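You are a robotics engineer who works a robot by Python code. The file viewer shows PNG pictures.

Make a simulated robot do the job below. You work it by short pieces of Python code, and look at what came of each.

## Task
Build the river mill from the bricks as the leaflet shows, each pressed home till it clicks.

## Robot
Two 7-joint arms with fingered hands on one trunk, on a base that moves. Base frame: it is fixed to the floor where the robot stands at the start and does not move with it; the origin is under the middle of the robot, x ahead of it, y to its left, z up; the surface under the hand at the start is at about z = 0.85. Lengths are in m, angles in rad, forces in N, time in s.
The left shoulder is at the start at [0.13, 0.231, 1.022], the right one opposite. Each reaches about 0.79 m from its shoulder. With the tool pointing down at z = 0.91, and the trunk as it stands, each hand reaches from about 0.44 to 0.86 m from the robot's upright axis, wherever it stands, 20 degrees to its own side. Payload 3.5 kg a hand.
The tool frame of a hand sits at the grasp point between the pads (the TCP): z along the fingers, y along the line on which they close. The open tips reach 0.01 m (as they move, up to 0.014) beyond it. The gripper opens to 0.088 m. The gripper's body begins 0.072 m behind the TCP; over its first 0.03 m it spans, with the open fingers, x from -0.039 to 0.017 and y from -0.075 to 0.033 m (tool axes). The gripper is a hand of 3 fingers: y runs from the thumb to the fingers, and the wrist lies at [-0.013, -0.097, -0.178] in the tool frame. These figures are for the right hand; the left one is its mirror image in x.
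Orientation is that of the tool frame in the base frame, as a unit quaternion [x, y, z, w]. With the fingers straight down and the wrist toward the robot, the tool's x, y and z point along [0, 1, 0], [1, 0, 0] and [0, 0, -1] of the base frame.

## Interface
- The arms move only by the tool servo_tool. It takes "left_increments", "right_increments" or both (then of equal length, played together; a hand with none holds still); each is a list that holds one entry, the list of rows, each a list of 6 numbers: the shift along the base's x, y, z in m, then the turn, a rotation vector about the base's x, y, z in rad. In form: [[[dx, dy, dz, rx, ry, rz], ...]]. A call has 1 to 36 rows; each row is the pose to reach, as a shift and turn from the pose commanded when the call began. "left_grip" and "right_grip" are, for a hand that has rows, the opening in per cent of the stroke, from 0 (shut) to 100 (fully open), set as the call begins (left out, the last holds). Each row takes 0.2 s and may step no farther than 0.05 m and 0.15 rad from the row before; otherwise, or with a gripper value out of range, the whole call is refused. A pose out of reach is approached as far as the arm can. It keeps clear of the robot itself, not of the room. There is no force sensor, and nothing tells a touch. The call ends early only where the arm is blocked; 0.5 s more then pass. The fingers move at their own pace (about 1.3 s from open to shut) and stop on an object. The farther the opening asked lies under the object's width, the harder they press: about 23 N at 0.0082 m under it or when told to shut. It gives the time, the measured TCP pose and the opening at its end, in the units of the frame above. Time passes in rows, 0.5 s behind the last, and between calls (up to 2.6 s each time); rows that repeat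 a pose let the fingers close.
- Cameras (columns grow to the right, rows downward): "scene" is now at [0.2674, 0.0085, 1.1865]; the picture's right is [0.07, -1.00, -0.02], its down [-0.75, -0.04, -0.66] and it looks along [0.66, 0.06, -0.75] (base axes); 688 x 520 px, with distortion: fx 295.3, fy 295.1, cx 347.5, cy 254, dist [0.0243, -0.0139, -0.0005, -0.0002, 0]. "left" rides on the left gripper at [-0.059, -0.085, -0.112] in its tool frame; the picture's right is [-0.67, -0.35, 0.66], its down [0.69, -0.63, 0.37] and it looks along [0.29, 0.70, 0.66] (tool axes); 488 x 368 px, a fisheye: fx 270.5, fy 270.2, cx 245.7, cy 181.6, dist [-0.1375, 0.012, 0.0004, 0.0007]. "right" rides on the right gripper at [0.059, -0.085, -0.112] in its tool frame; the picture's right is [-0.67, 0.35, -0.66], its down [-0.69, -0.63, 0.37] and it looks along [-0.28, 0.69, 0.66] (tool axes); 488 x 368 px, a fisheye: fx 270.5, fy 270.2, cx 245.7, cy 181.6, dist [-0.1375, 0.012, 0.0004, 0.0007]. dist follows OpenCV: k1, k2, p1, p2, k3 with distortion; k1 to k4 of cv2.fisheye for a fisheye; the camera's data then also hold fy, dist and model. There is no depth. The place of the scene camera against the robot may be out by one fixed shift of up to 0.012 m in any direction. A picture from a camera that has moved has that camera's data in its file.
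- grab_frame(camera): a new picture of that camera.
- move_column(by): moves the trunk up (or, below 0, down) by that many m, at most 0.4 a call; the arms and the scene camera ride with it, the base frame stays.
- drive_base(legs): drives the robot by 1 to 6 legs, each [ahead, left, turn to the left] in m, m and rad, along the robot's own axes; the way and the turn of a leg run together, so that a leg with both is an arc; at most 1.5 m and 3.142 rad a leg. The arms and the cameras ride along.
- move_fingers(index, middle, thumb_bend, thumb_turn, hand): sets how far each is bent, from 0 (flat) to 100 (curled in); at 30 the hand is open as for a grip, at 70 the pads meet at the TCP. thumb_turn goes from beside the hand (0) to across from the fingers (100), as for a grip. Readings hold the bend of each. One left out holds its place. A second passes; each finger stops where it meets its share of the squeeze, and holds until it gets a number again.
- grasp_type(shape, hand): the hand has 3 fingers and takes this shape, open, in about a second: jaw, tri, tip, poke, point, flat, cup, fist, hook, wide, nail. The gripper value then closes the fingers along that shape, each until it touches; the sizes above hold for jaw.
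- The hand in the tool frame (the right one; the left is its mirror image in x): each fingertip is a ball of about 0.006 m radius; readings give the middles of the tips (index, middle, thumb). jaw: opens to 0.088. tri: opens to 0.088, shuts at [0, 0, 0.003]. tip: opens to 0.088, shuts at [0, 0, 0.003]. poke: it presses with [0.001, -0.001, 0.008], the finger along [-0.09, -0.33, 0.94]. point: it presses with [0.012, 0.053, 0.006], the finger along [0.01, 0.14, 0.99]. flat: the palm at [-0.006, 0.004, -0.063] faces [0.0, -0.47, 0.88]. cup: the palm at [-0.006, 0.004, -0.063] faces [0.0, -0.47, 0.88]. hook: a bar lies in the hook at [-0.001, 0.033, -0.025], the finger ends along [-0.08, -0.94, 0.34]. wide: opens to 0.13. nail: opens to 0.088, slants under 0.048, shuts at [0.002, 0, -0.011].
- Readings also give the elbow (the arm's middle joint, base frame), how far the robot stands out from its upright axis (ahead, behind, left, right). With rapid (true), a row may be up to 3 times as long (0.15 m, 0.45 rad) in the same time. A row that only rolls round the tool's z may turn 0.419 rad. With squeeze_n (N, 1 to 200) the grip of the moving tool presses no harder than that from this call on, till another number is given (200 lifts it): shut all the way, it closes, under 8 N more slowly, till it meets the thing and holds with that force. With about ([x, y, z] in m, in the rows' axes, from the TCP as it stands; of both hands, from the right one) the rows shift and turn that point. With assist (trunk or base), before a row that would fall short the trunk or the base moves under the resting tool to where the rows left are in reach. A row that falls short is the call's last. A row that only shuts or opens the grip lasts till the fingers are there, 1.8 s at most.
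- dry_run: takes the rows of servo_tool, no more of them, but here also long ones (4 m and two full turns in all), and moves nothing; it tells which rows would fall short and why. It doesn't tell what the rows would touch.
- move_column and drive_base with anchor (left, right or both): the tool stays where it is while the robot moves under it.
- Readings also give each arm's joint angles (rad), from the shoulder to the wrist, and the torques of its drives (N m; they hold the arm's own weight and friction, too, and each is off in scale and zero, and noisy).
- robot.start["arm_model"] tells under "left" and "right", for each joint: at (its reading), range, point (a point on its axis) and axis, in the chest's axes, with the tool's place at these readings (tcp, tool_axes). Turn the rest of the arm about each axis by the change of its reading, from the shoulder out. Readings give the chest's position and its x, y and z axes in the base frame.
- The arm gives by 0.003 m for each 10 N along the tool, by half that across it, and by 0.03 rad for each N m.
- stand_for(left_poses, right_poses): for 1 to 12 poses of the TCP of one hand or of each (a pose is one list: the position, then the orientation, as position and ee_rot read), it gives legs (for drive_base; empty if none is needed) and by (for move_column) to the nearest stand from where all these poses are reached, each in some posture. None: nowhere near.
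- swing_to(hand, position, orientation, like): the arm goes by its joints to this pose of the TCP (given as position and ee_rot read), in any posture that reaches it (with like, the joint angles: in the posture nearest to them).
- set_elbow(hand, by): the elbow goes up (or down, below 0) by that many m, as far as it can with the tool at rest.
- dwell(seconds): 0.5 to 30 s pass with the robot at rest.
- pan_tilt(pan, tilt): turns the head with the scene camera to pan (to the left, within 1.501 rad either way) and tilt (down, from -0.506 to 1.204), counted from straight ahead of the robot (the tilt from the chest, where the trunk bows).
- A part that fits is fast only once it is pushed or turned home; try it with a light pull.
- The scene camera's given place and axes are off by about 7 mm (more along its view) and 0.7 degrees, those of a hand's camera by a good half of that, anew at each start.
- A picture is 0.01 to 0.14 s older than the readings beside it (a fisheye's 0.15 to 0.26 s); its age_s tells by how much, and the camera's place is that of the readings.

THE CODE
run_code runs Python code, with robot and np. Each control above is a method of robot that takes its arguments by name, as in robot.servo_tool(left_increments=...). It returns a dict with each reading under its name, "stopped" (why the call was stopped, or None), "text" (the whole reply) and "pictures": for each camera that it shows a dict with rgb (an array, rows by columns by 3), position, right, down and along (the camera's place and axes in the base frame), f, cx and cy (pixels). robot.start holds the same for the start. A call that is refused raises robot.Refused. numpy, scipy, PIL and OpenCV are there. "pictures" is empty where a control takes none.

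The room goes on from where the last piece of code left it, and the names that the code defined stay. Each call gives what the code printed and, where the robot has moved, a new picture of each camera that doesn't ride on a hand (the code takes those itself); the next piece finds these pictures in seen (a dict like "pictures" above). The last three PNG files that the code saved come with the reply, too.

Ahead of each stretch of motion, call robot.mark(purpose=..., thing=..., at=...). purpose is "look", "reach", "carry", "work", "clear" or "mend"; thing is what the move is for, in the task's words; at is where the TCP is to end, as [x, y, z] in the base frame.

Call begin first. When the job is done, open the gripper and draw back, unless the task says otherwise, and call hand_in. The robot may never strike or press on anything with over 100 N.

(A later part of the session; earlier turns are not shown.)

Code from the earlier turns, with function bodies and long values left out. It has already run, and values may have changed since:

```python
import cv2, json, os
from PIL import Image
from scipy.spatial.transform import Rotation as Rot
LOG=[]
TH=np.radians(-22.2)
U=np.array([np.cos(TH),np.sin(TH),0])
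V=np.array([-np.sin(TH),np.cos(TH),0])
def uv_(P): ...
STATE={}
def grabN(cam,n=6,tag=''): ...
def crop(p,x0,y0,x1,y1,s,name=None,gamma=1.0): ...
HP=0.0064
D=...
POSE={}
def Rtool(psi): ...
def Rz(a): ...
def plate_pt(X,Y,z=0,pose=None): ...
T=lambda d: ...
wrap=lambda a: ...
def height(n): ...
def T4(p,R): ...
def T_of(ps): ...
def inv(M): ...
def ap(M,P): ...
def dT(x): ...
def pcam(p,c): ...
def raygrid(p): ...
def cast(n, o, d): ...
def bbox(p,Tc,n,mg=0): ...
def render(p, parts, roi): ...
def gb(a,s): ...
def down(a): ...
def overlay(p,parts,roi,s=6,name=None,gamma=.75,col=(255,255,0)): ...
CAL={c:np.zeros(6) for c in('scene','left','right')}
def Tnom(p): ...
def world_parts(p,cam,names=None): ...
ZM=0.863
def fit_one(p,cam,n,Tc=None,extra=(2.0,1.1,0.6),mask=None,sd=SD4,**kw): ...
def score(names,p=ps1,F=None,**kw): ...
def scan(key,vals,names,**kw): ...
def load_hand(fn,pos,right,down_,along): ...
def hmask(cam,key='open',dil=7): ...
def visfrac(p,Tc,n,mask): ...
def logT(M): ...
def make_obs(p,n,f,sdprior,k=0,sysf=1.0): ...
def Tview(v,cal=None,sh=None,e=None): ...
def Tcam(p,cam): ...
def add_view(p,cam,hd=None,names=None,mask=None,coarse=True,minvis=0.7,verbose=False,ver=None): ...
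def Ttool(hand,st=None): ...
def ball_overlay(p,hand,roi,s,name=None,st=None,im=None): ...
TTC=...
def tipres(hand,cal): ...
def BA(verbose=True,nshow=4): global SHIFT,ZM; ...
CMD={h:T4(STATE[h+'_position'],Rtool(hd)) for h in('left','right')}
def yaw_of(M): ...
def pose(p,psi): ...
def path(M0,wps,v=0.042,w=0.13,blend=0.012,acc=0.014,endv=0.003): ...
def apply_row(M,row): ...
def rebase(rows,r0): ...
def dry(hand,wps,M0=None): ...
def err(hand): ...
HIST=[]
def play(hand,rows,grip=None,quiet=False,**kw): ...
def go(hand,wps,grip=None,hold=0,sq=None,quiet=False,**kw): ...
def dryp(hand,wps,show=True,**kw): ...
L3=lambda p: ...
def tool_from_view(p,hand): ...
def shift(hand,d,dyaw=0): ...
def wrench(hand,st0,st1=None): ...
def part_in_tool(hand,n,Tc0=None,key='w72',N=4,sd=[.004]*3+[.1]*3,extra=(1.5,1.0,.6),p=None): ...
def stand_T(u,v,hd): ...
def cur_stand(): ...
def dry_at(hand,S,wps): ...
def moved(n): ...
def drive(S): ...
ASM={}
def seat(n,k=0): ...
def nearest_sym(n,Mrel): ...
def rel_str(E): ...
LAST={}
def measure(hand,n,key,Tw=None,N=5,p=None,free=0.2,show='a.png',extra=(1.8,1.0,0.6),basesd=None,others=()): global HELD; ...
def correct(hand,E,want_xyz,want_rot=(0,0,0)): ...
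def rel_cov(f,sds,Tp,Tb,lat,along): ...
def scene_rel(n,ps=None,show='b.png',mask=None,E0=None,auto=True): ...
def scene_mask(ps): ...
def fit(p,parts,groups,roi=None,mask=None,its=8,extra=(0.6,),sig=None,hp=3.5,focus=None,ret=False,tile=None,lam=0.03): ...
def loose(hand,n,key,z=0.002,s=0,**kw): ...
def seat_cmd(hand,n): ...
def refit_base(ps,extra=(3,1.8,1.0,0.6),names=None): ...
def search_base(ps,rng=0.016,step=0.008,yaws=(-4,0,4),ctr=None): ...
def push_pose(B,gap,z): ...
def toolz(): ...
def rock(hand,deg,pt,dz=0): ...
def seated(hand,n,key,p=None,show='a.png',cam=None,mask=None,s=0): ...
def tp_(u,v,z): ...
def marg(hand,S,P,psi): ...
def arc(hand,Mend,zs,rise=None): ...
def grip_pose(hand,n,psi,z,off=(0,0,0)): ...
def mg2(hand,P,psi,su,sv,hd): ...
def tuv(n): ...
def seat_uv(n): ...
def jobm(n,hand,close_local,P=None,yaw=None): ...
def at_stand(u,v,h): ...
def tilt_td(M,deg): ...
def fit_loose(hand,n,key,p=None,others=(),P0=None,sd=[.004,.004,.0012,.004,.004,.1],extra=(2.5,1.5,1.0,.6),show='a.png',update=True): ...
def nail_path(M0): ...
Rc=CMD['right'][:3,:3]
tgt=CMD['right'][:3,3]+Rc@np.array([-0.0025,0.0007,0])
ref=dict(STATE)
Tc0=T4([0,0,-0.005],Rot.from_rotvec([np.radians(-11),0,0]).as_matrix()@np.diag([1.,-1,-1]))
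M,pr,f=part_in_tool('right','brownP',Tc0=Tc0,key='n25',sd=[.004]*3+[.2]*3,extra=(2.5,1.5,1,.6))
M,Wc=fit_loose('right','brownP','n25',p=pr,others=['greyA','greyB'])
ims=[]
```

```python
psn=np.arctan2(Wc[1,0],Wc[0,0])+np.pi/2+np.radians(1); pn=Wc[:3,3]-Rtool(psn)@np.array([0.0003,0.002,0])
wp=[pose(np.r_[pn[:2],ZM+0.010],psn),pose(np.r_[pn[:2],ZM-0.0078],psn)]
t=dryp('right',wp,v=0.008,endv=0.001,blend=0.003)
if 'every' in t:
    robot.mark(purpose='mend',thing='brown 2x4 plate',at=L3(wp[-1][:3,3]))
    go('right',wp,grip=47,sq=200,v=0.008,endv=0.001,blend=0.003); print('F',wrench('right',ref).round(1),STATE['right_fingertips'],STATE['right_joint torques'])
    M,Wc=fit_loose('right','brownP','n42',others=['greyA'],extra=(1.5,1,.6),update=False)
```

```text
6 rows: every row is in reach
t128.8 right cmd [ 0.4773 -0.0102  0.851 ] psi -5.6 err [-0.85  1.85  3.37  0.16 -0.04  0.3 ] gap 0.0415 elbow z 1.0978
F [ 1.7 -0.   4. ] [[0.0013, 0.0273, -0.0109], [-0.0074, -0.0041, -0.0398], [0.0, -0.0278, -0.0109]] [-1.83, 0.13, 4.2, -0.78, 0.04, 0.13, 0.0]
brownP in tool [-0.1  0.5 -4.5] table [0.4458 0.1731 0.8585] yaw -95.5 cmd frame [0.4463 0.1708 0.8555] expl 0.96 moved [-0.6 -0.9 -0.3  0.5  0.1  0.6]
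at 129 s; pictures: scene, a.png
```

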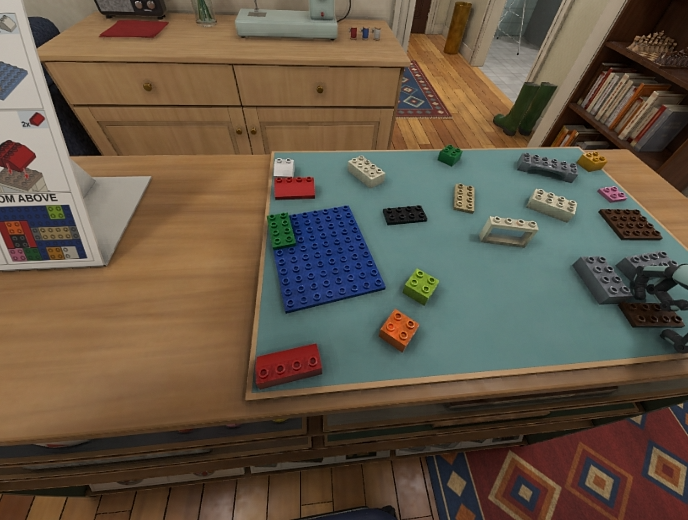

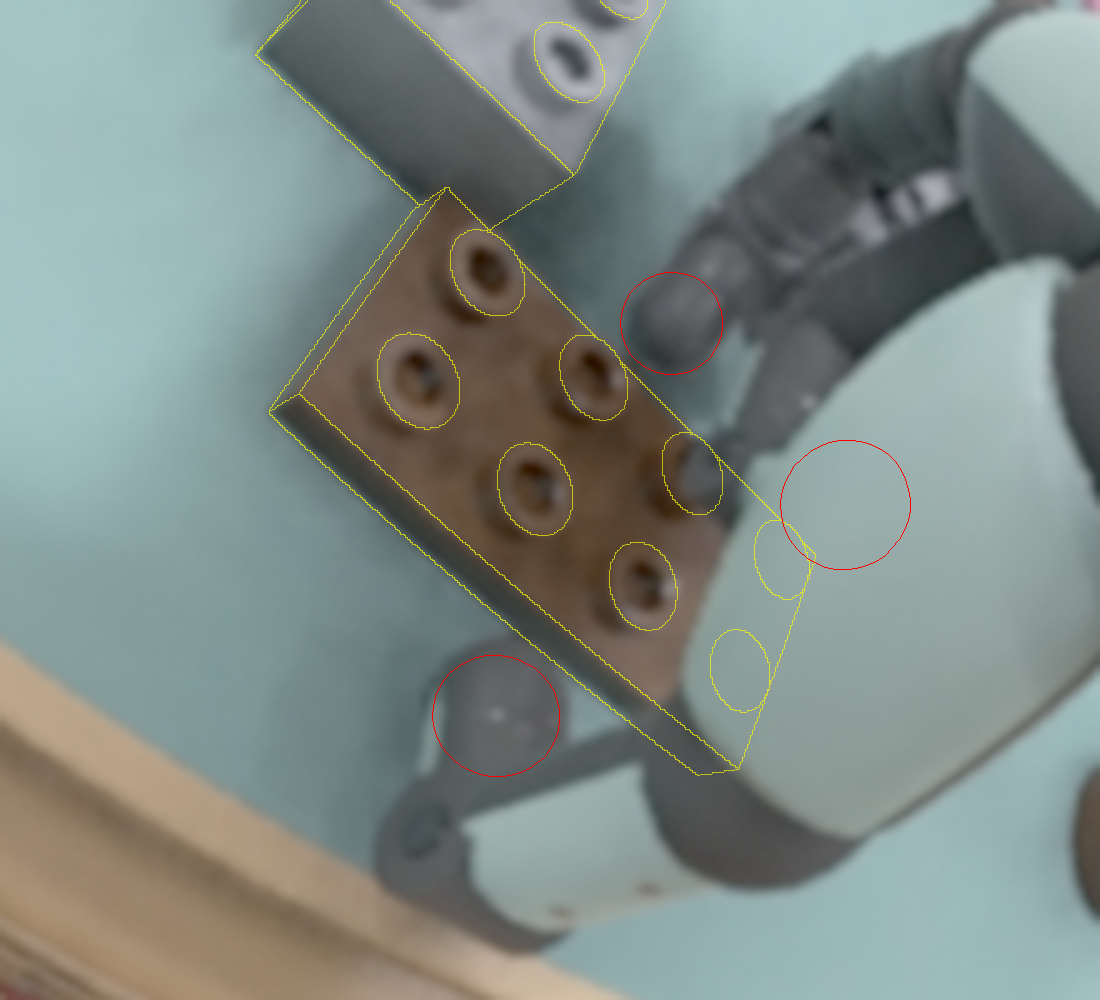

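```python
d=CMD['right'][:3,:3]@np.array([0,-0.002,0])
play('right',[np.r_[d*.5,0,0,0],np.r_[d+[0,0,.0005],0,0,0],np.r_[d+[0,0,.0005],0,0,0],np.r_[d+[0,0,.0005],0,0,0]],grip=15,squeeze_n=5); print(STATE['right_fingertips'])
robot.mark(purpose='carry',thing='brown 2x4 plate',at=L3(plate_pt(7,1,0.002)))
play('right',[np.r_[d*min(i,2)/2+[0,0,z],0,0,0] for i,z in enumerate((.004,.011,.019,.027,.032),1)]); print(STATE['right_fingertips'])
Tc0=T4([0,0,-0.005],Rot.from_rotvec([np.radians(11),0,0]).as_matrix()@np.diag([1.,-1,-1]))
M,pr,f=part_in_tool('right','brownP',Tc0=Tc0,key='n25',sd=[.004]*3+[.2]*3,extra=(2.5,1.5,1,.6))
ball_overlay(pr,'right',(140,140,320,320),6,'a.png',im=overlay(pr,f['parts'],(140,140,320,320),6,None,gamma=.55))
```

```text
t130.1 right cmd [ 0.4756 -0.0092  0.8515] psi -5.6 err [ 1.12 -0.28  0.97  0.16 -0.04  0.3 ] gap 0.0219 elbow z 1.1019
[[0.0021, 0.014, -0.0113], [-0.0071, -0.0032, -0.0434], [0.0008, -0.0207, -0.0117]]
t131.5 right cmd [ 0.4738 -0.0083  0.8835] psi -5.6 err [-0.11  0.99  0.57  0.16 -0.04  0.3 ] gap 0.0137 elbow z 1.0971
[[0.0013, 0.0127, -0.0104], [-0.0066, -0.0032, -0.0399], [0.0018, -0.0131, -0.0121]]
brownP in tool mm [-2.74  0.05 -7.35] up axis deg [11.17  8.04] x axis 8.66 expl 0.78
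at 132 s; pictures: scene, a.png
```

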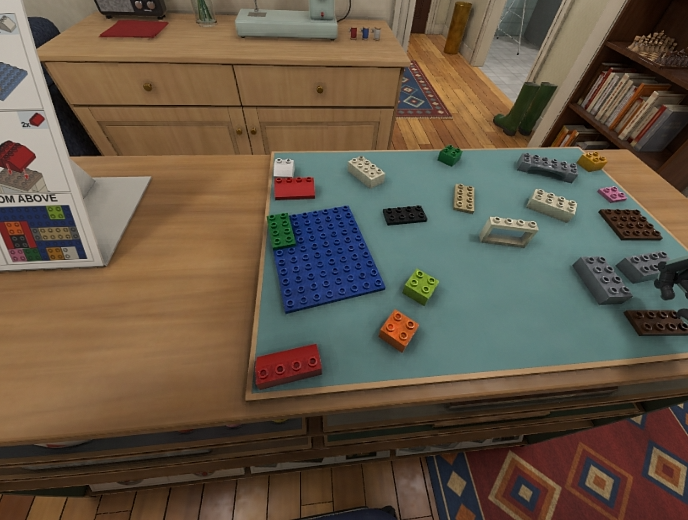

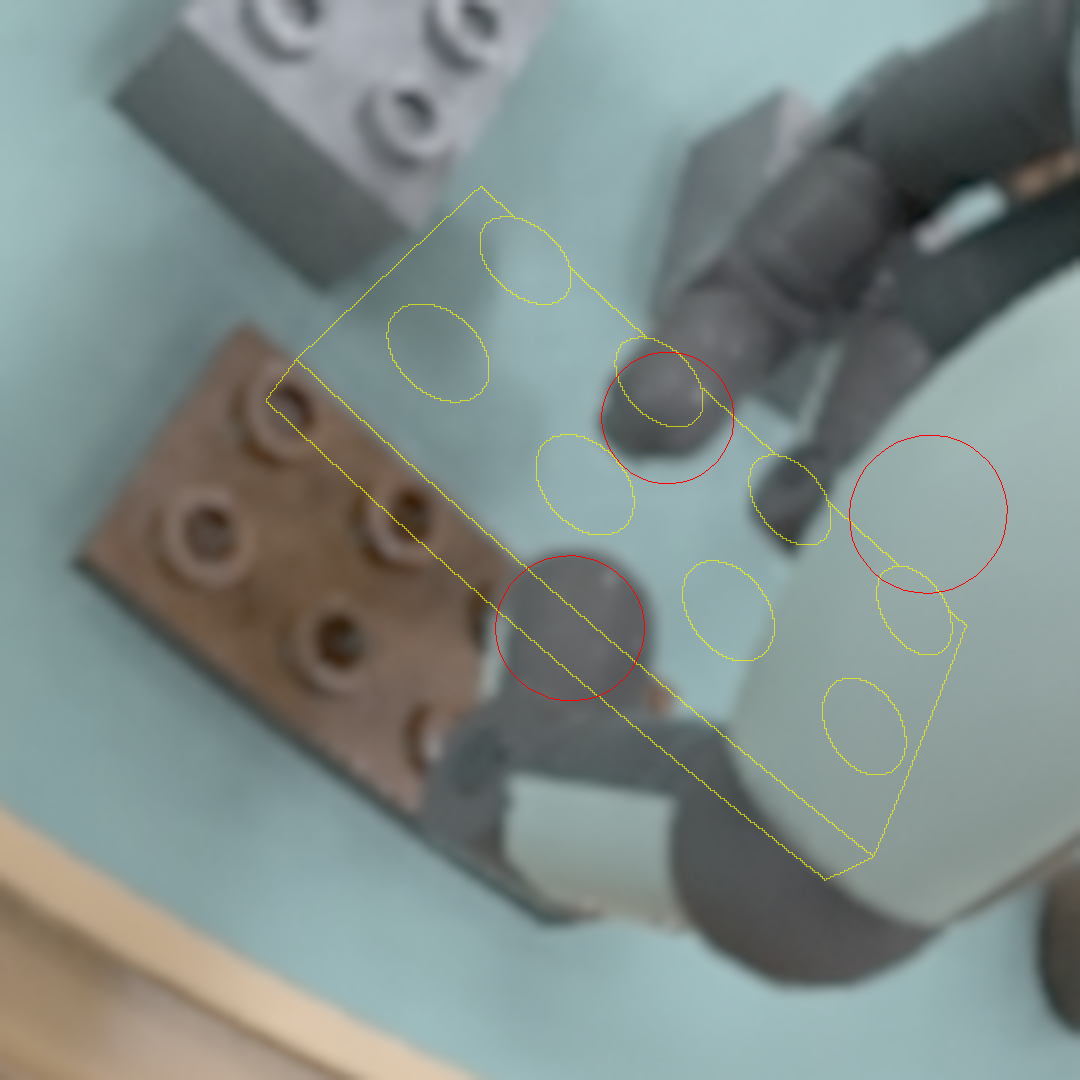

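```python
M,Wc=fit_loose('right','brownP','n25',p=pr,others=['greyA','greyB'],P0=POSE['brownP']+np.r_[-0.009*U,np.radians(8)],show='c.png',extra=(3,1.8,1,.6))
l=[l for l in LOG if l['cam']=='right' and abs(l['r']['t']-128.8)<.05][-1]; l2=[l for l in LOG if l['cam']=='right' and abs(l['r']['t']-116.2)<.05][-1]
def grid(p,roi,s,z,name=None,gamma=.6,xs_=(-8,0,8),ys_=range(-44,45,4)):
    im=crop(p,*roi,s,None,gamma); Ci=inv(TTC['right']@dT(CAL['right']))
    for x in xs_:
        for y in ys_:
            uv=(pcam(p,ap(Ci,np.array([x,y,z])*1e-3))[0]-roi[:2]+.5)*s-.5
            cv2.circle(im,tuple(np.round(uv).astype(int)),2,(255,255,0),-1)
            if x==xs_[-1]: cv2.putText(im,str(y),tuple(np.round(uv).astype(int)+[-34,0]),0,.45,(255,255,0),1)
    return im
a=grid(l['p'],(190,190,290,320),10,-4.5); b=grid(l2['p'],(170,220,270,330),10,11.6,ys_=range(-52,-20,4))
Image.fromarray(a).save('a.png'); Image.fromarray(b).save('b.png')
```

```text
brownP in tool [-0.3 -6.  26. ] table [0.4371 0.1723 0.8571] yaw -94.7 cmd frame [0.4358 0.1717 0.8575] expl 0.96 moved [-0.  -0.5 -1.8 -0.3 -0.  -6.6]
at 132 s; pictures: c.png, a.png, b.png
```

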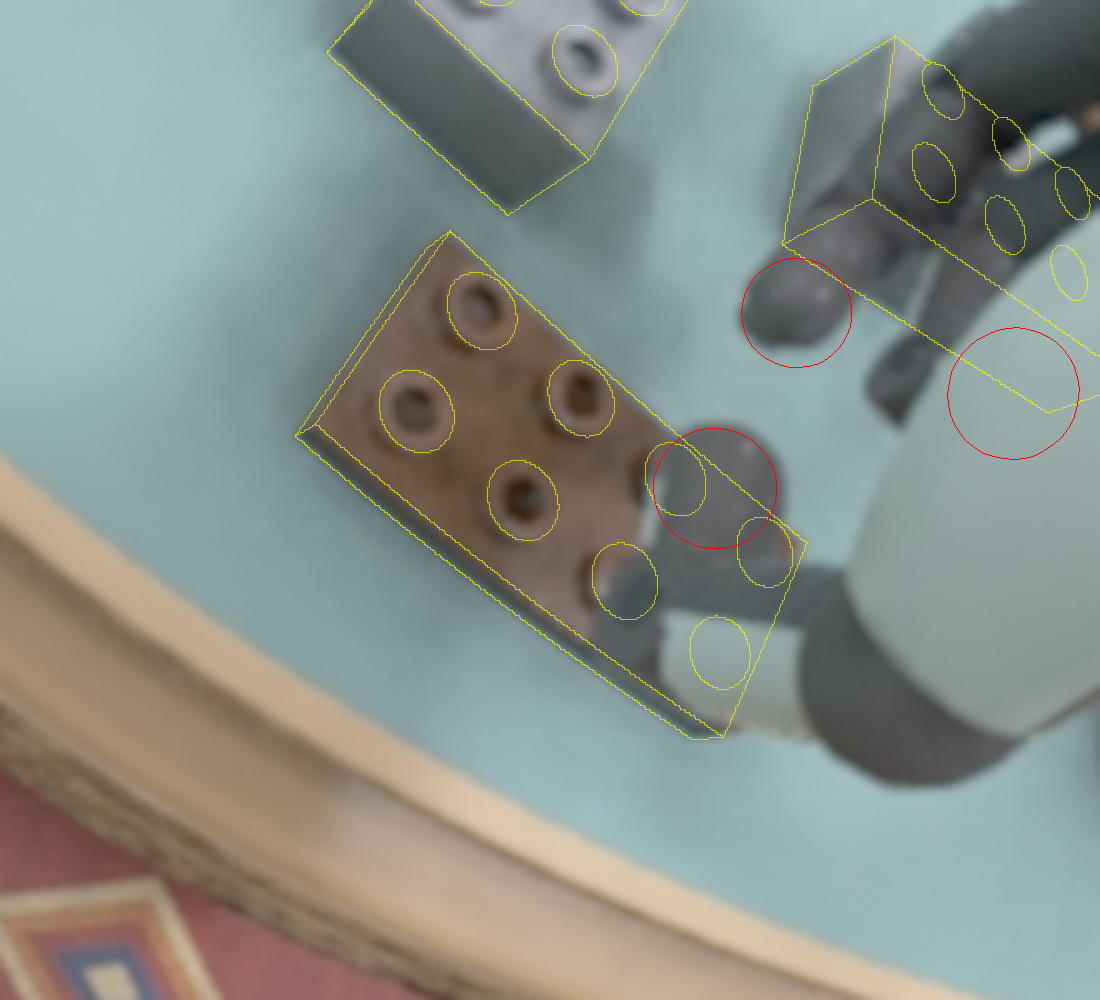

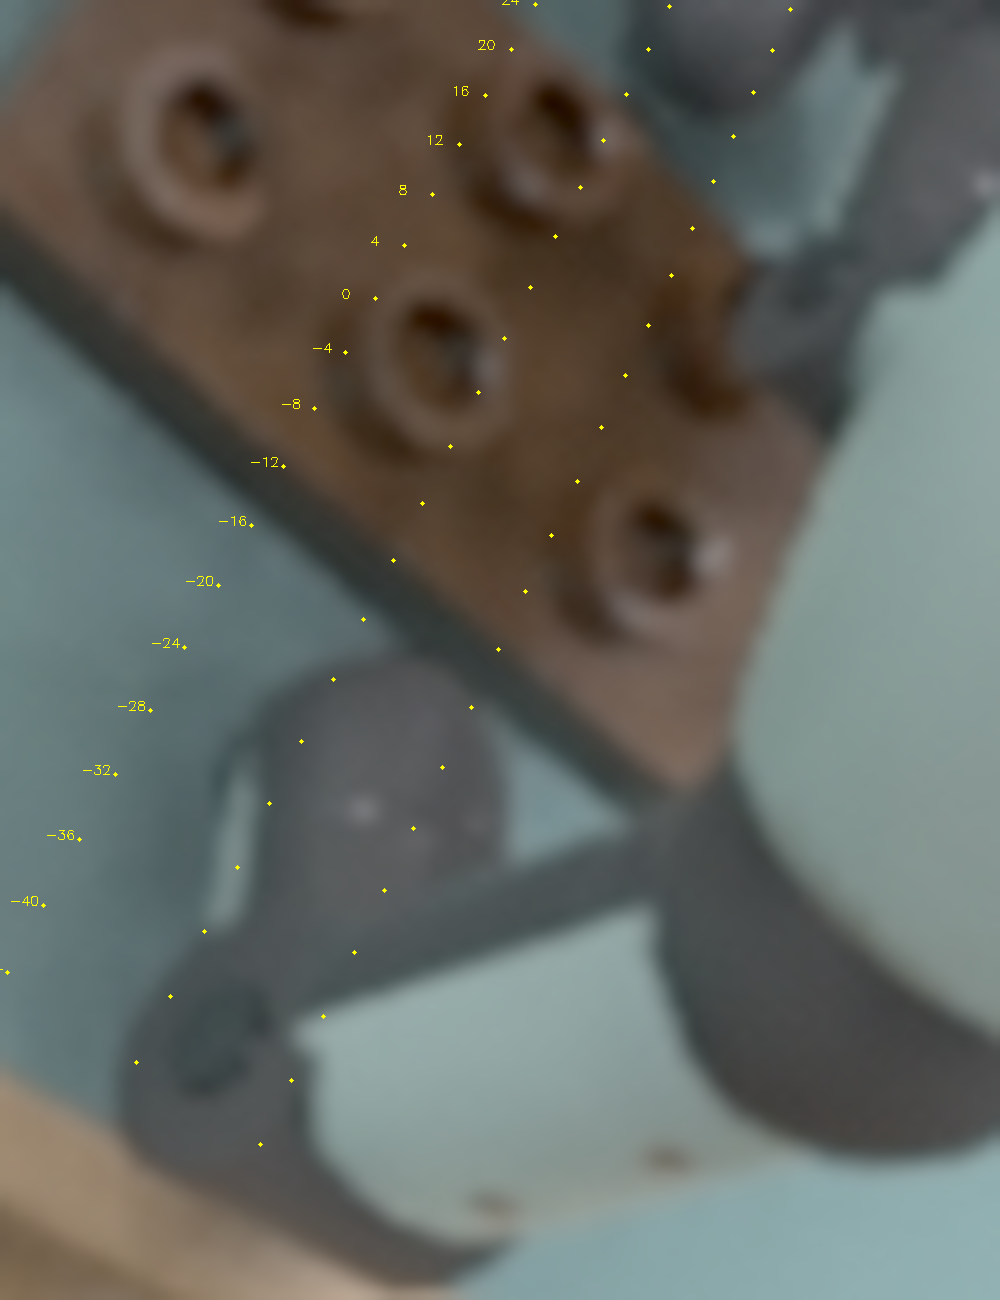

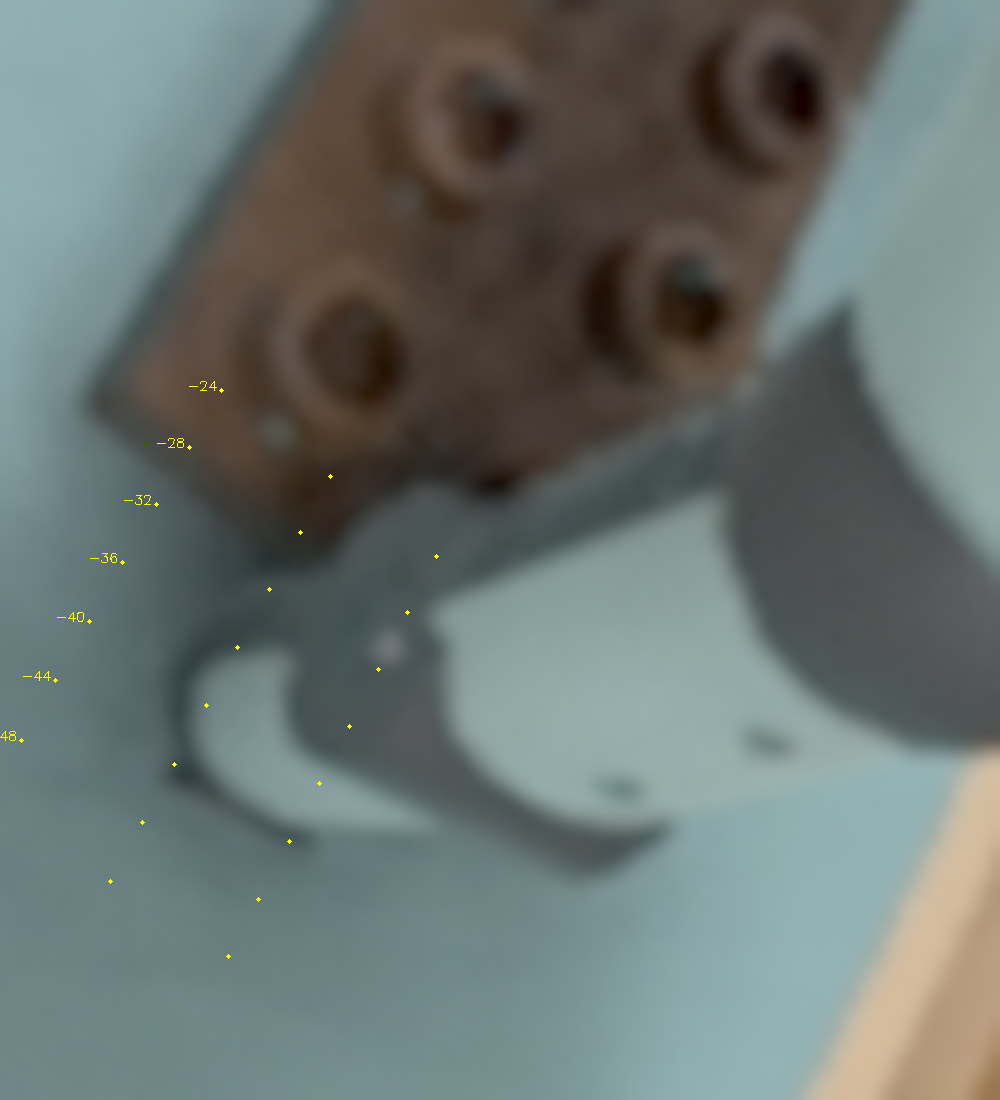

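```python
for i,l in enumerate(LOG):
    r=l['r']
    if l['cam']=='right' and 85<r.get('t',0)<104:
        try:
            print(i,l['tag'],r['t'],r['right_finger_gap'],'read z over base top',round((r['right_position'][2]-ZM-HP)*1e3,1),(np.array(r['right_fingertips'])*1e3).round(1).tolist())
        except Exception as e: print(e)
for h,Mc,st in HIST:
    if 85<st['t']<104: 
        tips=ap(Ttool('right',st),np.array(st['right_fingertips'])); print(st['t'],'cmd',round((Mc[2,3]-ZM-HP)*1e3,1),'read',round((st['right_position'][2]-ZM-HP)*1e3,1),'tips z',((tips[:,2]-ZM-HP)*1e3).round(1),st['right_joint torques'][:4])
```

```text
67 push 87.3 0.0818 read z over base top 21.3 [[5.5, 49.3, 2.4], [-8.8, 49.8, 2.6], [-0.2, -50.1, 0.9]]
69 press 95.6 0.0356 read z over base top 29.2 [[5.7, 23.6, 3.3], [-8.6, 24.4, 2.9], [0.0, -24.9, 2.7]]
71 measure greenP 97.6 0.0361 read z over base top 19.2 [[5.7, 23.6, 3.3], [-8.6, 24.4, 2.9], [0.7, -25.2, 1.9]]
72 measure greenP 98.5 0.0369 read z over base top 18.2 [[5.7, 23.6, 3.3], [-8.6, 24.4, 2.9], [0.7, -25.2, 1.9]]
73 measure greenP 99.6 0.037 read z over base top 17.0 [[5.7, 23.6, 3.3], [-8.6, 24.4, 2.9], [0.7, -25.2, 1.9]]
75 measure greenP 100.5 0.0371 read z over base top 16.8 [[5.7, 23.6, 3.3], [-10.4, 25.4, 2.4], [-1.2, -24.9, 2.3]]
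76 seated greenP 102.1 0.0347 read z over base top 45.1 [[5.7, 23.6, 3.3], [-10.2, 24.3, 2.9], [-0.2, -24.5, 3.4]]
87.3 cmd 21.6 read 21.3 tips z [18.6 18.4 20.7] [15.11, 4.13, 7.74, -1.43]
92.0 cmd 4.1 read 4.2 tips z [1.9 1.3 3.1] [14.32, 5.0, 6.34, -1.5]
93.6 cmd 31.6 read 31.6 tips z [29.2 28.7 30.7] [15.47, 4.73, 7.75, -1.71]
95.6 cmd 30.0 read 29.2 tips z [25.8 26.3 26.5] [15.2, 4.0, 7.49, -2.1]
96.5 cmd 24.2 read 23.3 tips z [19.9 20.2 20.7] [15.6, 4.17, 8.03, -1.66]
97.6 cmd 18.7 read 19.2 tips z [16.  16.2 17.2] [12.77, 3.35, 5.24, -1.06]
98.5 cmd 13.7 read 18.2 tips z [15.1 15.4 16. ] [8.11, 1.43, 1.43, 0.05]
99.6 cmd 11.1 read 17.0 tips z [15.1 15.5 13.6] [7.11, 0.93, 1.19, -0.3]
100.5 cmd 7.4 read 16.8 tips z [15.4 16.4 12.5] [4.21, -1.36, -2.24, 0.77]
102.1 cmd 45.7 read 45.1 tips z [41.8 42.1 41.7] [15.77, 4.6, 7.84, -2.0]
at 132 s; pictures: none, as the robot has not moved
```

```python
C=TTC['right']@dT(CAL['right'])
asm0=ASM.copy()
for i in (69,71,72,73,75,76):
    l=LOG[i]; p=l['p']; z=seated('right','greenP','w36',p=p,show=None)
    Tb=LAST['Tb_tool']; tips=ap(inv(Tb@seat('greenP')),np.array(l['r']['right_fingertips']))*1e3
    print('   t',l['r']['t'],'tips in seat frame',tips.round(1).tolist())
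for i in (27,33,34,35,37):
    l=LOG[i]; Tc0=T4([0,0,-0.005],Rot.from_rotvec([np.radians(-11),0,0]).as_matrix()@np.diag([1.,-1,-1]))
    M_,_,f=part_in_tool('right','greenP',Tc0=Tc0,key='n25',p=l['p'],sd=[.004]*3+[.2]*3,extra=(2.5,1.5,1,.6))
    print('   t',l['r']['t'],'tips in part frame',(ap(inv(M_),np.array(l['r']['right_fingertips']))[[0,2]]*1e3).round(1).tolist())
```

```text
greenP [right] corner gaps mm [ 2.72  3.08  0.13 -0.23] mean 1.42 +-0.09 expl 0.94
   t 95.6 tips in seat frame [[-22.1, -5.9, 26.0], [-22.7, 8.4, 26.4], [26.5, -0.8, 26.7]]
greenP [right] corner gaps mm [ 1.09  2.59  1.09 -0.41] mean 1.09 +-0.09 expl 0.95
   t 97.6 tips in seat frame [[-23.7, -9.7, 16.7], [-24.4, 4.6, 17.0], [25.1, -4.9, 17.9]]
greenP [right] corner gaps mm [-0.54  1.74  1.94 -0.34] mean 0.70 +-0.09 expl 0.95
   t 98.5 tips in seat frame [[-24.1, -9.9, 15.4], [-24.9, 4.4, 15.7], [24.7, -5.1, 16.6]]
greenP [right] corner gaps mm [-0.51  0.34  0.54 -0.3 ] mean 0.02 +-0.09 expl 0.94
   t 99.6 tips in seat frame [[-23.1, -9.9, 15.1], [-23.9, 4.4, 15.6], [25.7, -4.9, 13.8]]
greenP [right] corner gaps mm [-0.17 -0.01  0.01 -0.15] mean -0.08 +-0.08 expl 0.94
   t 100.5 tips in seat frame [[-21.4, -10.0, 15.4], [-23.1, 6.1, 16.4], [27.0, -3.0, 12.5]]
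greenP [right] corner gaps mm [-0.53 -0.07  0.05 -0.41] mean -0.24 +-0.11 expl 0.94
   t 102.1 tips in seat frame [[-23.2, -9.9, 41.7], [-23.9, 6.0, 42.1], [24.9, -4.0, 41.5]]
greenP in tool mm [ 1.04  0.82 -4.4 ] up axis deg [  1.02 -13.15] x axis -2.74 expl 0.89
   t 34.6 tips in part frame [[-0.4, -14.4, 2.5], [0.5, 18.2, 10.6]]
greenP in tool mm [ 0.73  0.48 -7.21] up axis deg [ 0.26 -9.24] x axis -1.28 expl 0.89
   t 42.3 tips in part frame [[0.2, -17.9, 0.9], [1.4, 18.6, 7.8]]
greenP in tool mm [ 0.68  1.08 -4.45] up axis deg [ -1.32 -10.2 ] x axis -1.94 expl 0.88
   t 43.8 tips in part frame [[0.5, -15.8, 2.9], [1.8, 18.6, 10.9]]
greenP in tool mm [ 0.34  0.38 -4.38] up axis deg [  2.38 -11.61] x axis -1.07 expl 0.86
   t 50.1 tips in part frame [[0.7, -16.6, 2.5], [1.5, 18.1, 10.8]]
greenP in tool mm [ 0.22  0.21 -4.46] up axis deg [  2.93 -11.73] x axis -0.55 expl 0.87
   t 51.5 tips in part frame [[0.9, -16.7, 2.3], [1.4, 18.0, 10.7]]
at 132 s; pictures: none, as the robot has not moved
```

```python
psn=np.arctan2(Wc[1,0],Wc[0,0])+np.pi/2; pn=Wc[:3,3]-Rtool(psn)@np.array([0.0005,0.0003,0])
wp=[pose(np.r_[pn[:2],ZM+0.010],psn),pose(np.r_[pn[:2],ZM-0.0072],psn)]
t=dryp('right',wp,v=0.007,endv=0.001,blend=0.003)
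if 'every' in t:
    robot.mark(purpose='mend',thing='brown 2x4 plate',at=L3(wp[-1][:3,3]))
    go('right',wp,grip=46,sq=200,v=0.007,endv=0.001,blend=0.003); print('F',wrench('right',ref).round(1),STATE['right_fingertips'],STATE['right_joint torques'])
    M,Wc=fit_loose('right','brownP','n42',others=['greyA'],extra=(1.5,1,.6),update=False)
```

```text
6 rows: every row is in reach
t133.1 right cmd [ 0.4679 -0.006   0.8516] psi -5.0 err [ 0.94 -0.48  2.27  0.1   0.06  0.27] gap 0.0406 elbow z 1.1003
F [1.2 0.4 3.1] [[0.0014, 0.0256, -0.0108], [-0.0066, -0.0032, -0.0399], [0.001, -0.027, -0.0109]] [-1.83, -0.05, 4.91, -1.14, -0.05, 0.01, 0.0]
brownP in tool [ 0.3 -0.  -4.3] table [0.4379 0.1727 0.8582] yaw -94.7 cmd frame [0.4355 0.1715 0.856 ] expl 0.96 moved [-0.5  0.8 -0.6  0.2 -0.1  0. ]
at 133 s; pictures: scene, a.png
```

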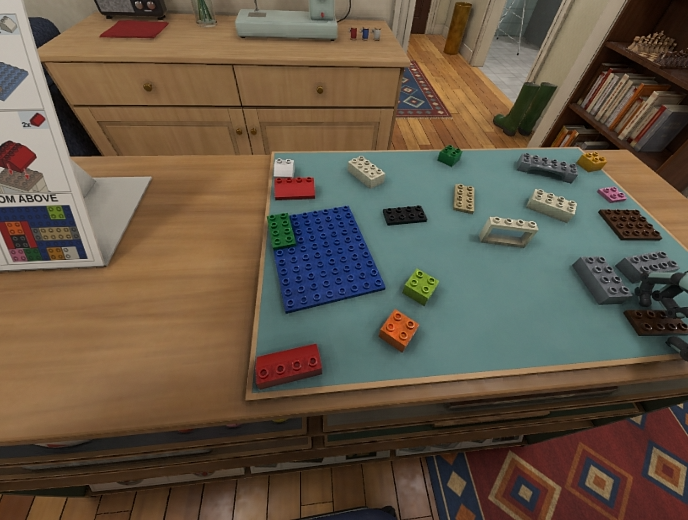

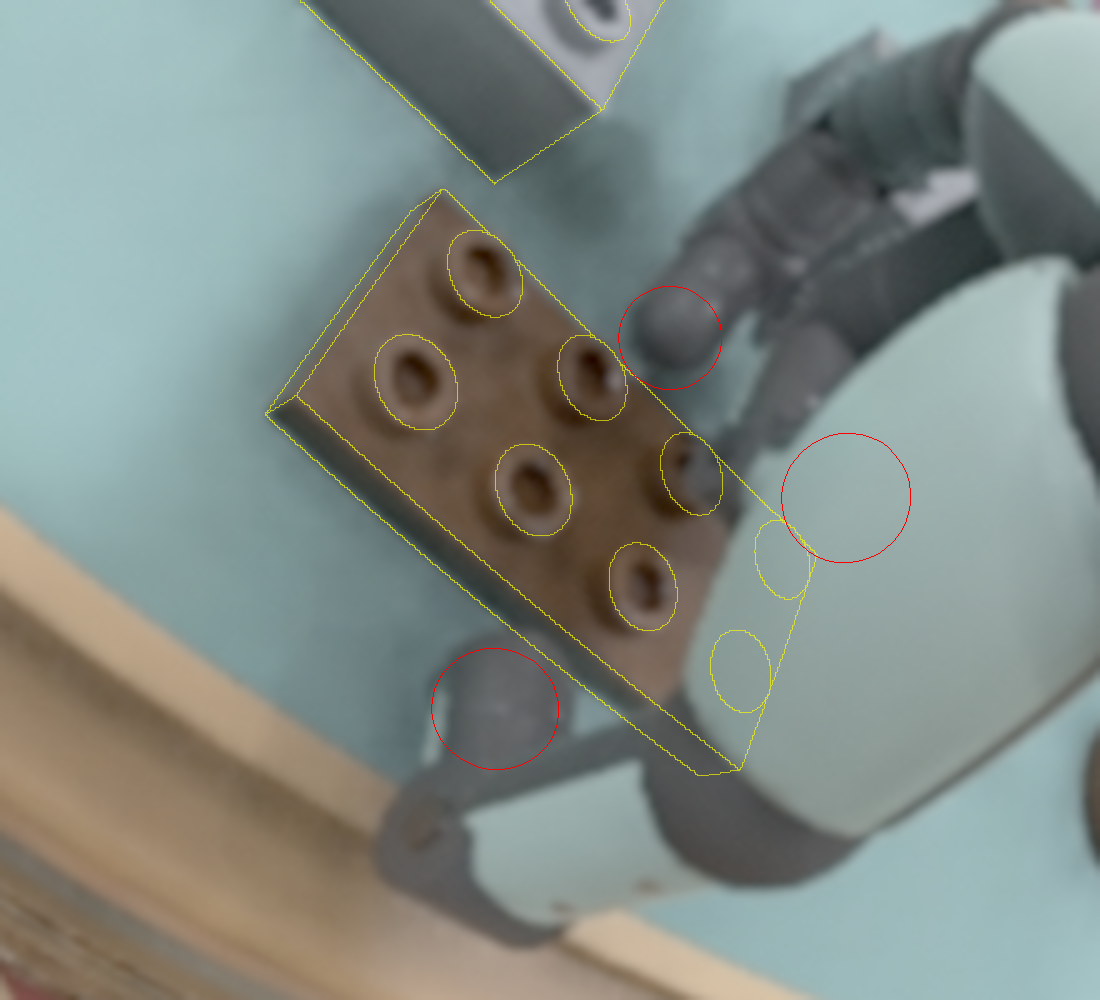

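```python
go('right',[CMD['right']],grip=25,sq=5,hold=2); print('F',wrench('right',ref).round(1),STATE['right_fingertips'])
def held_fit(hand,n,key,Tc0,show='a.png',sd=[.003]*3+[.15]*3,extra=(2.2,1.5,1,.6),p=None,others=()):
    p=p or grabN(hand,5,'held '+n); C=TTC[hand]@dT(CAL[hand]); Ti=inv(Tcam(p,hand))
    parts=[(n,inv(C)@Tc0)]+[(m,Ti@T_of(POSE[m])) for m in others]
    f=fit(p,parts,[dict(idx=[0],T=parts[0][1],sd=sd)]+[dict(idx=[i],T=parts[i][1],sd=[.003,.003,.002,.01,.01,.03]) for i in range(1,len(parts))],mask=hmask(hand,key,9),extra=extra); M=C@f['parts'][0][1]
    print(n,'in tool mm',(M[:3,3]*1e3).round(2),'up axis deg',np.degrees(M[:2,2]).round(1),'x axis',np.degrees(np.arctan2(M[1,0],M[0,0])).round(1),f"expl {f['expl']:.2f}",'tips in part',(ap(inv(M),np.array(STATE[hand+'_fingertips']))*1e3).round(1).tolist())
    if show:
        c=pcam(p,f['parts'][0][1][:3,3])[0].astype(int); x0=int(np.clip(c[0]-90,0,308)); y0=int(np.clip(c[1]-95,0,188)); roi=(x0,y0,x0+180,y0+180)
        Image.fromarray(np.hstack([ball_overlay(p,hand,roi,4,None,im=overlay(p,f['parts'],roi,4,None,gamma=.55)),crop(p,*roi,4,None,.55)])).save(show)
    return M
M=held_fit('right','brownP','n25',M)
```

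```text
t134.2 right cmd [ 0.4679 -0.006   0.8516] psi -5.0 err [ 0.94 -0.48  2.17  0.2   0.12  0.27] gap 0.0276 elbow z 1.1003
F [1.7 0.4 3.1] [[0.0008, 0.0197, -0.0116], [-0.0066, -0.0032, -0.0399], [0.0005, -0.0208, -0.011]]
brownP in tool mm [ 0.13 -0.4  -4.45] up axis deg [ 0.4 -1. ] x axis 179.1 expl 0.93 tips in part [[-0.3, 20.2, 6.8], [6.9, -2.3, 35.4], [-0.6, -20.3, 6.9]]
at 134 s; pictures: scene, a.png
```

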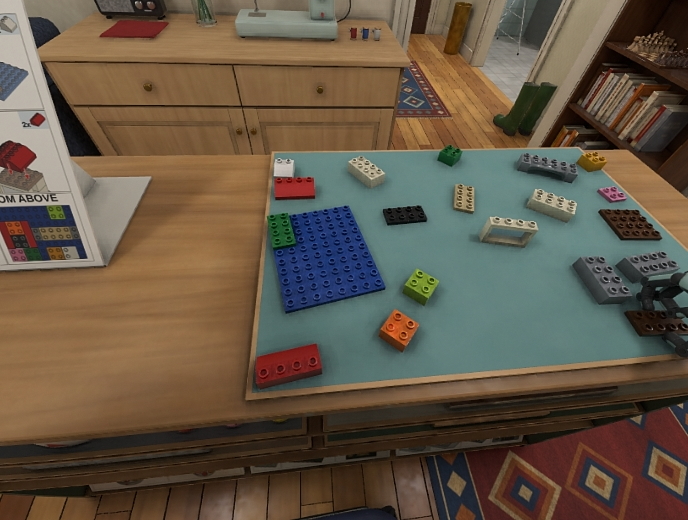

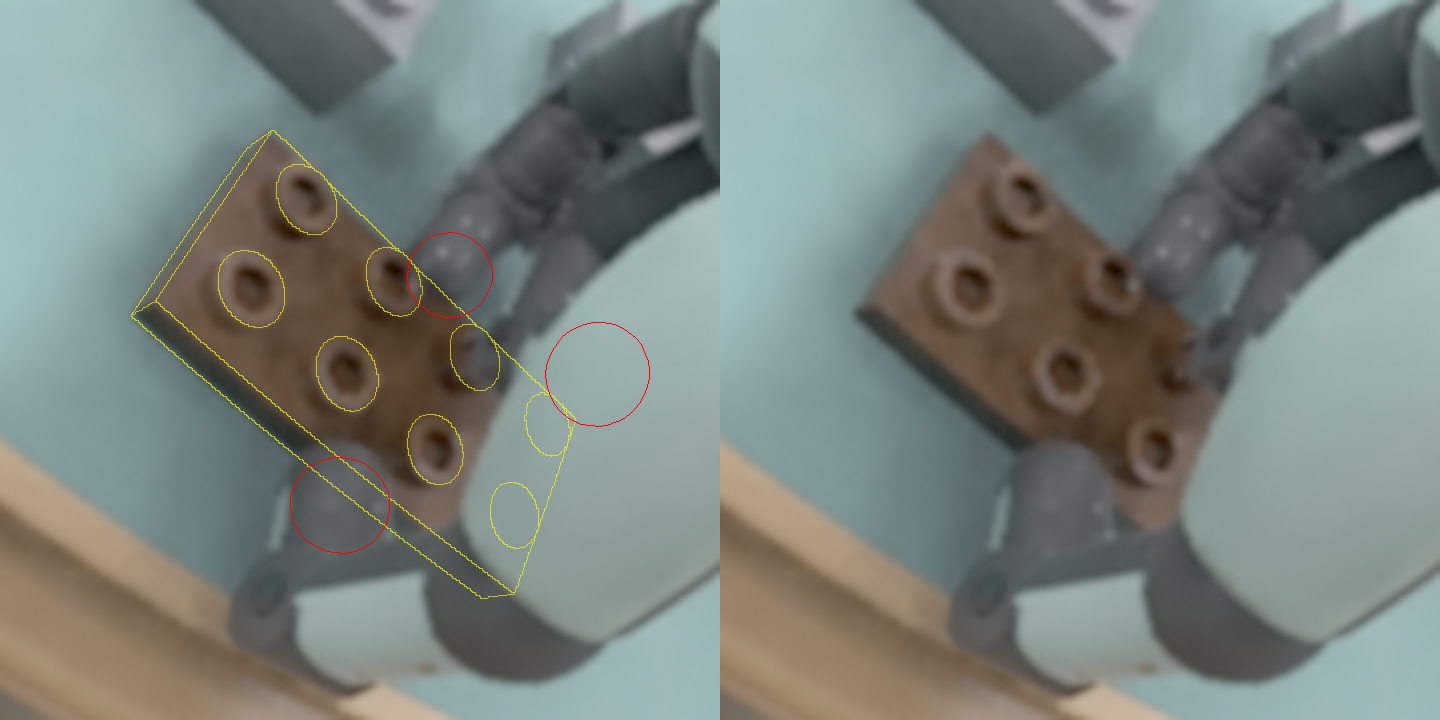

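```python
robot.mark(purpose='carry',thing='brown 2x4 plate',at=L3(plate_pt(7,1,0.002)))
play('right',[[0,0,z,0,0,0] for z in (.006,.014,.021,.024)]); print(STATE['right_fingertips'])
M=held_fit('right','brownP','n25',M)
```

```text
t135.5 right cmd [ 0.4679 -0.006   0.8756] psi -5.0 err [-0.46  0.62  0.37  0.2   0.12  0.27] gap 0.0173 elbow z 1.1021
[[0.0022, 0.0131, -0.0113], [-0.0076, -0.0028, -0.0437], [0.002, -0.016, -0.0116]]
brownP in tool mm [ 2.48 -1.04 -5.49] up axis deg [-5.4 -2.2] x axis 176.4 expl 0.63 tips in part [[0.6, 14.3, 5.3], [6.4, -0.7, 39.0], [-1.0, -14.7, 6.7]]
at 135 s; pictures: scene, a.png
```

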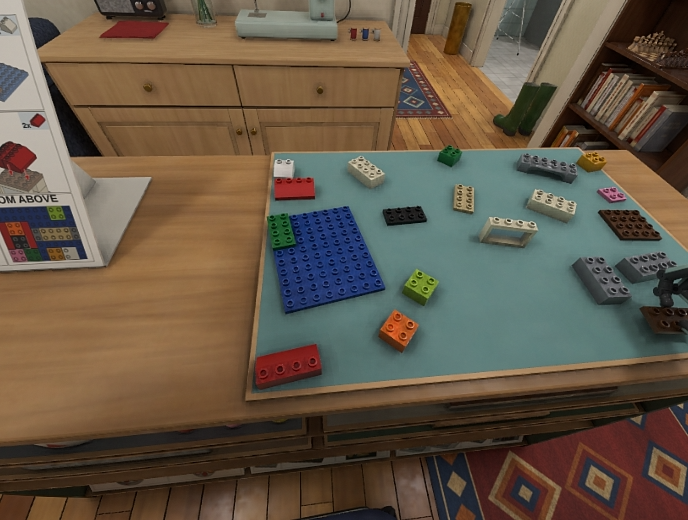

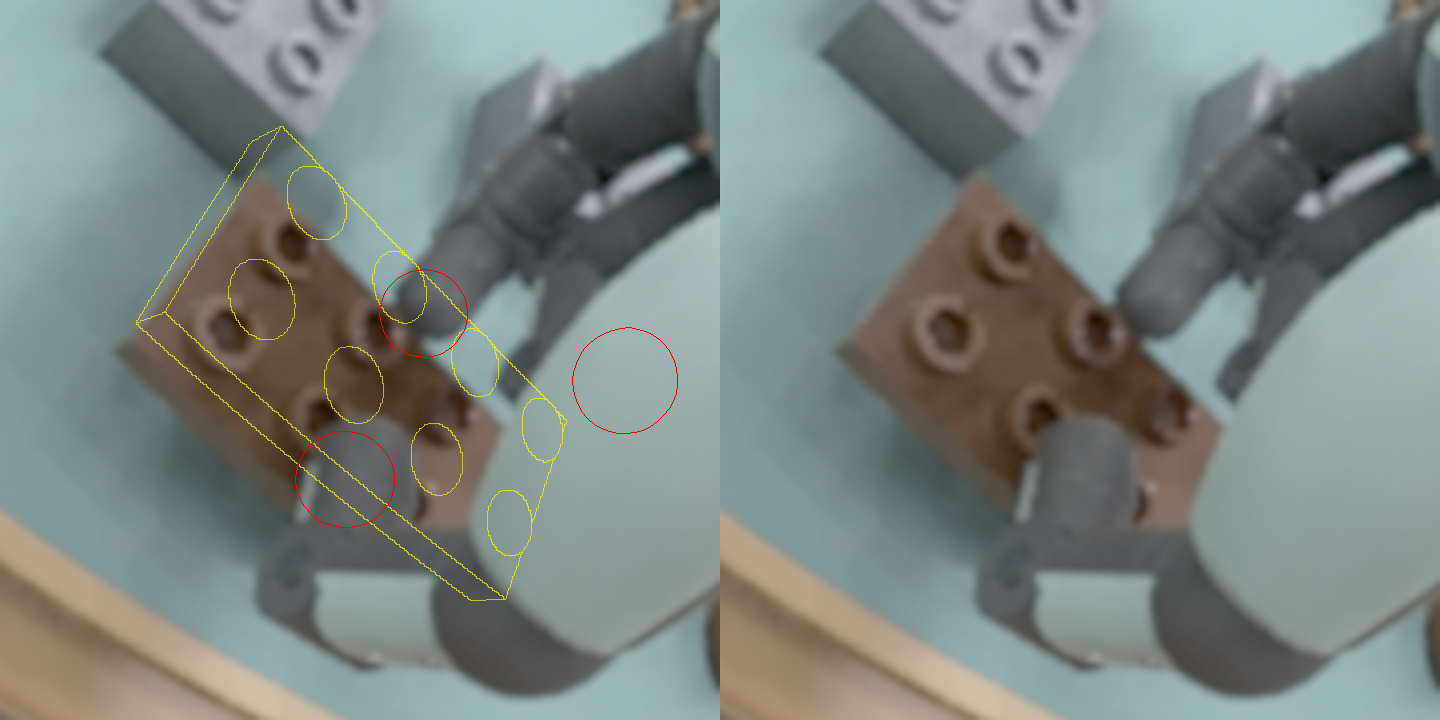

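```python
pr=LOG[-1]['p']; best=[]
for z0,tl in [(0,0),(3,0),(6,0),(3,8),(8,8),(12,0)]:
    Tc0=T4([0.0005,-0.002,z0*1e-3],Rot.from_rotvec([np.radians(-tl),0,0]).as_matrix()@np.diag([1.,-1,-1]))
    M_,_,f=part_in_tool('right','brownP',Tc0=Tc0,key='n25',p=pr,sd=[.004]*3+[.15]*3,extra=(2.5,1.5,1,.6)); best.append((f['expl'],M_))
best.sort(key=lambda b:-b[0]); M=held_fit('right','brownP','n25',best[0][1],p=pr,extra=(1,.6))
ps=grabN('scene',6,'held'); crop(ps,600,250,688,360,9,'b.png',.6)
```

```text
brownP in tool mm [-0.07 -6.28 -1.53] up axis deg [-0.54 -0.29] x axis 2.33 expl 0.92
brownP in tool mm [ 0.36 -6.66 -1.99] up axis deg [-1.23 -0.09] x axis 1.78 expl 0.91
brownP in tool mm [ 0.13 -6.42 -1.67] up axis deg [-0.81 -0.02] x axis 1.95 expl 0.91
brownP in tool mm [ 0.22 -6.4  -1.68] up axis deg [-1.11 -0.06] x axis 1.74 expl 0.91
brownP in tool mm [-3.26  2.33 12.3 ] up axis deg [  2.16 -19.65] x axis 1.91 expl 0.64
brownP in tool mm [-2.53 -1.75 13.03] up axis deg [ -2.3  -13.25] x axis 0.46 expl 0.60
brownP in tool mm [ 0.26 -6.52 -1.82] up axis deg [-1.1 -0.3] x axis 1.9 expl 0.91 tips in part [[2.8, -19.6, 9.3], [-6.9, -4.2, 42.0], [1.6, 9.5, 9.8]]
at 135 s; pictures: a.png, b.png
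```

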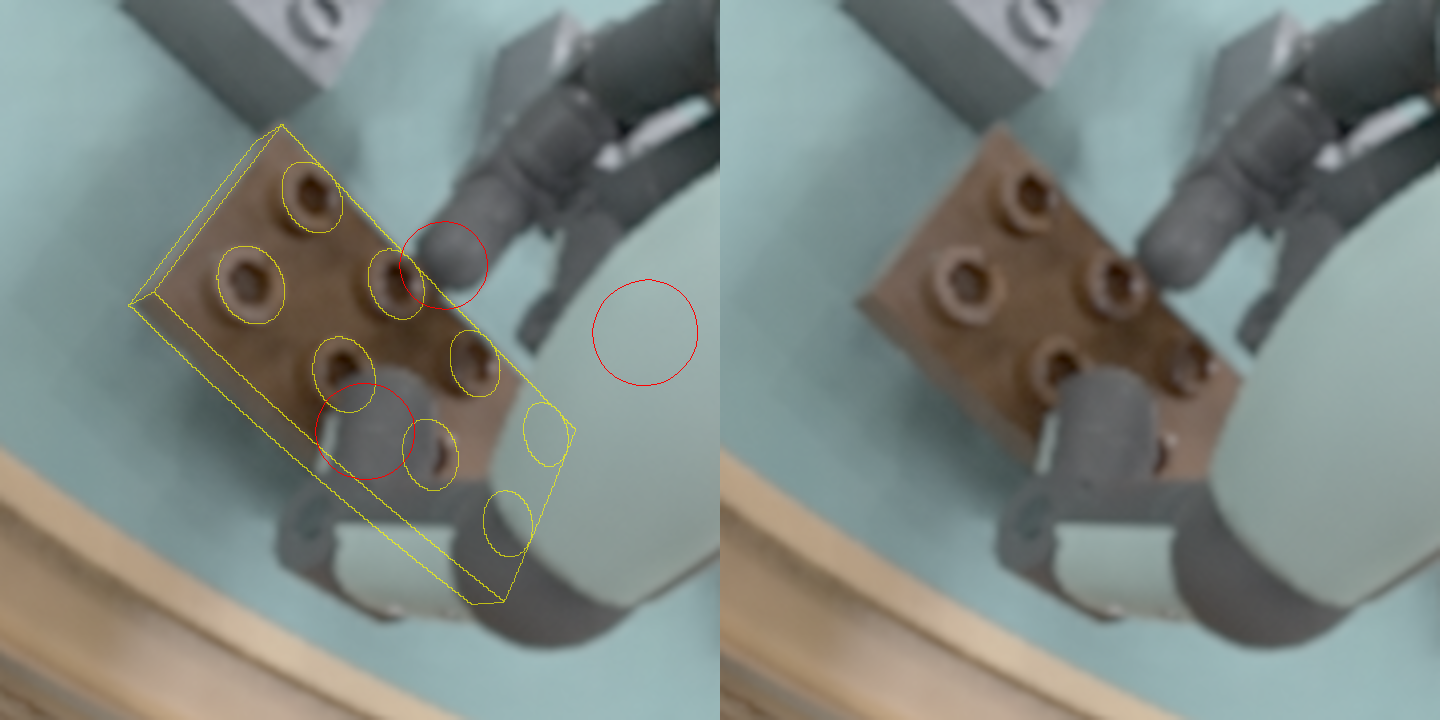

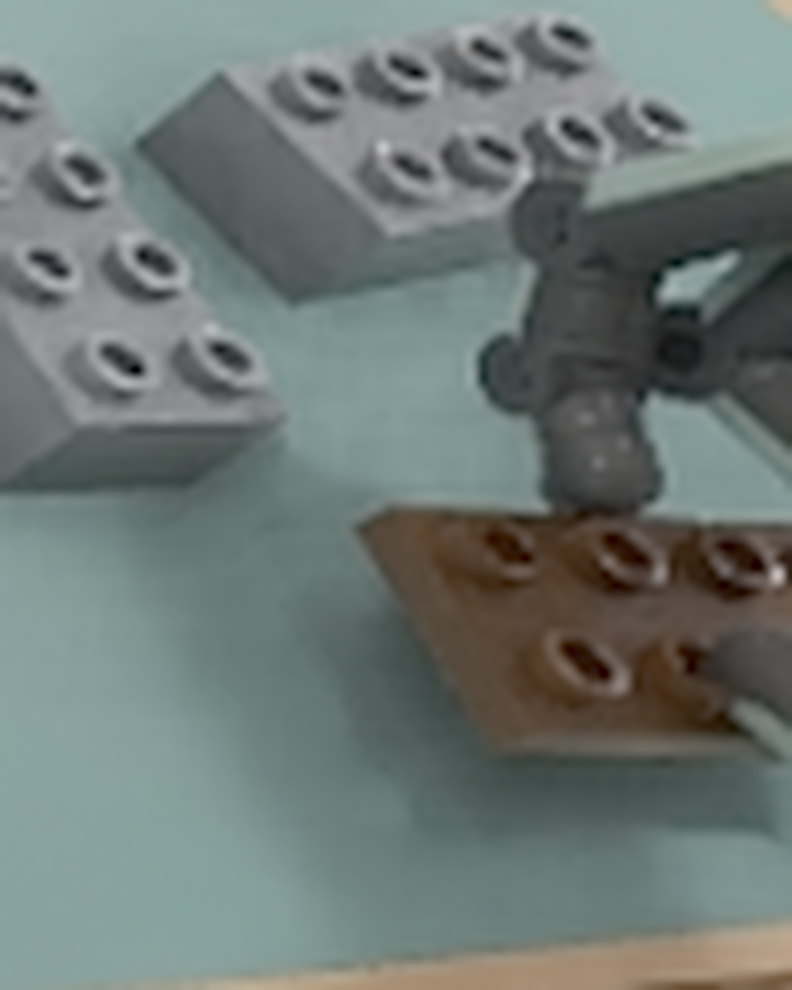

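```python
HELD=M.copy()
def seat_tool(hand,n,psi_want,dz,M=None,level=True):
    """tool pose that holds part n dz above its seat, with the symmetric turn nearest to psi_want (table deg)"""
    M=HELD if M is None else M; ks=(0,) if D[n][0]=='slope' else ((0,90,180,270) if D[n][1]==D[n][2] else (0,180)); best=None
    for k in ks:
        W=T_of(POSE['base'])@T4([0,0,dz],np.eye(3))@seat(n,k); Mt=W@inv(M); e=abs(wrap(yaw_of(Mt)-T(psi_want)))
        if best is None or e<best[0]: best=(e,W,Mt)
    _,W,Mt=best
    if level:
        R=Rtool(yaw_of(Mt)); Mt=T4(W[:3,3]-R@M[:3,3],R)
    return Mt
Mh=seat_tool('right','brownP',-79,0.013); print(uv_(Mh[:3,3]),np.degrees(wrap(yaw_of(Mh)-TH)))
wp=[pose(tp_(.462,.185,ZM+0.050),T(-8)),pose(tp_(.505,.32,ZM+0.062),T(-30)),pose(np.r_[Mh[:2,3],ZM+0.055]-0.06*V,T(-74)),T4(Mh[:3,3]+[0,0,0.015],Mh[:3,:3]),Mh]
print(dryp('right',wp,v=0.036,acc=0.008,endv=0.001))
```

```text
[[0.5362 0.61   0.8764]] -77.0974654286197
20 rows: right hand would fall short: row 11, 12, 13, 14, 15, 16, 17, 18, 19, 20 (row 11: joint 2 at its end (1 is at the shoulder); short by 0.033 m and 0.105 rad; another posture of the arm reaches the last pose; with assist the robot looks for a place from which the rows are in reach)
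right hand would fall short: row 11, 12, 13, 14, 15, 16, 17, 18, 19, 20 (row 11: joint 2 at its end (1 is at the shoulder); short by 0.033 m and 0.105 rad; another posture of the arm reaches the last pose; with assist the robot looks for a place from which the rows are in reach)
at 135 s; pictures: scene
```

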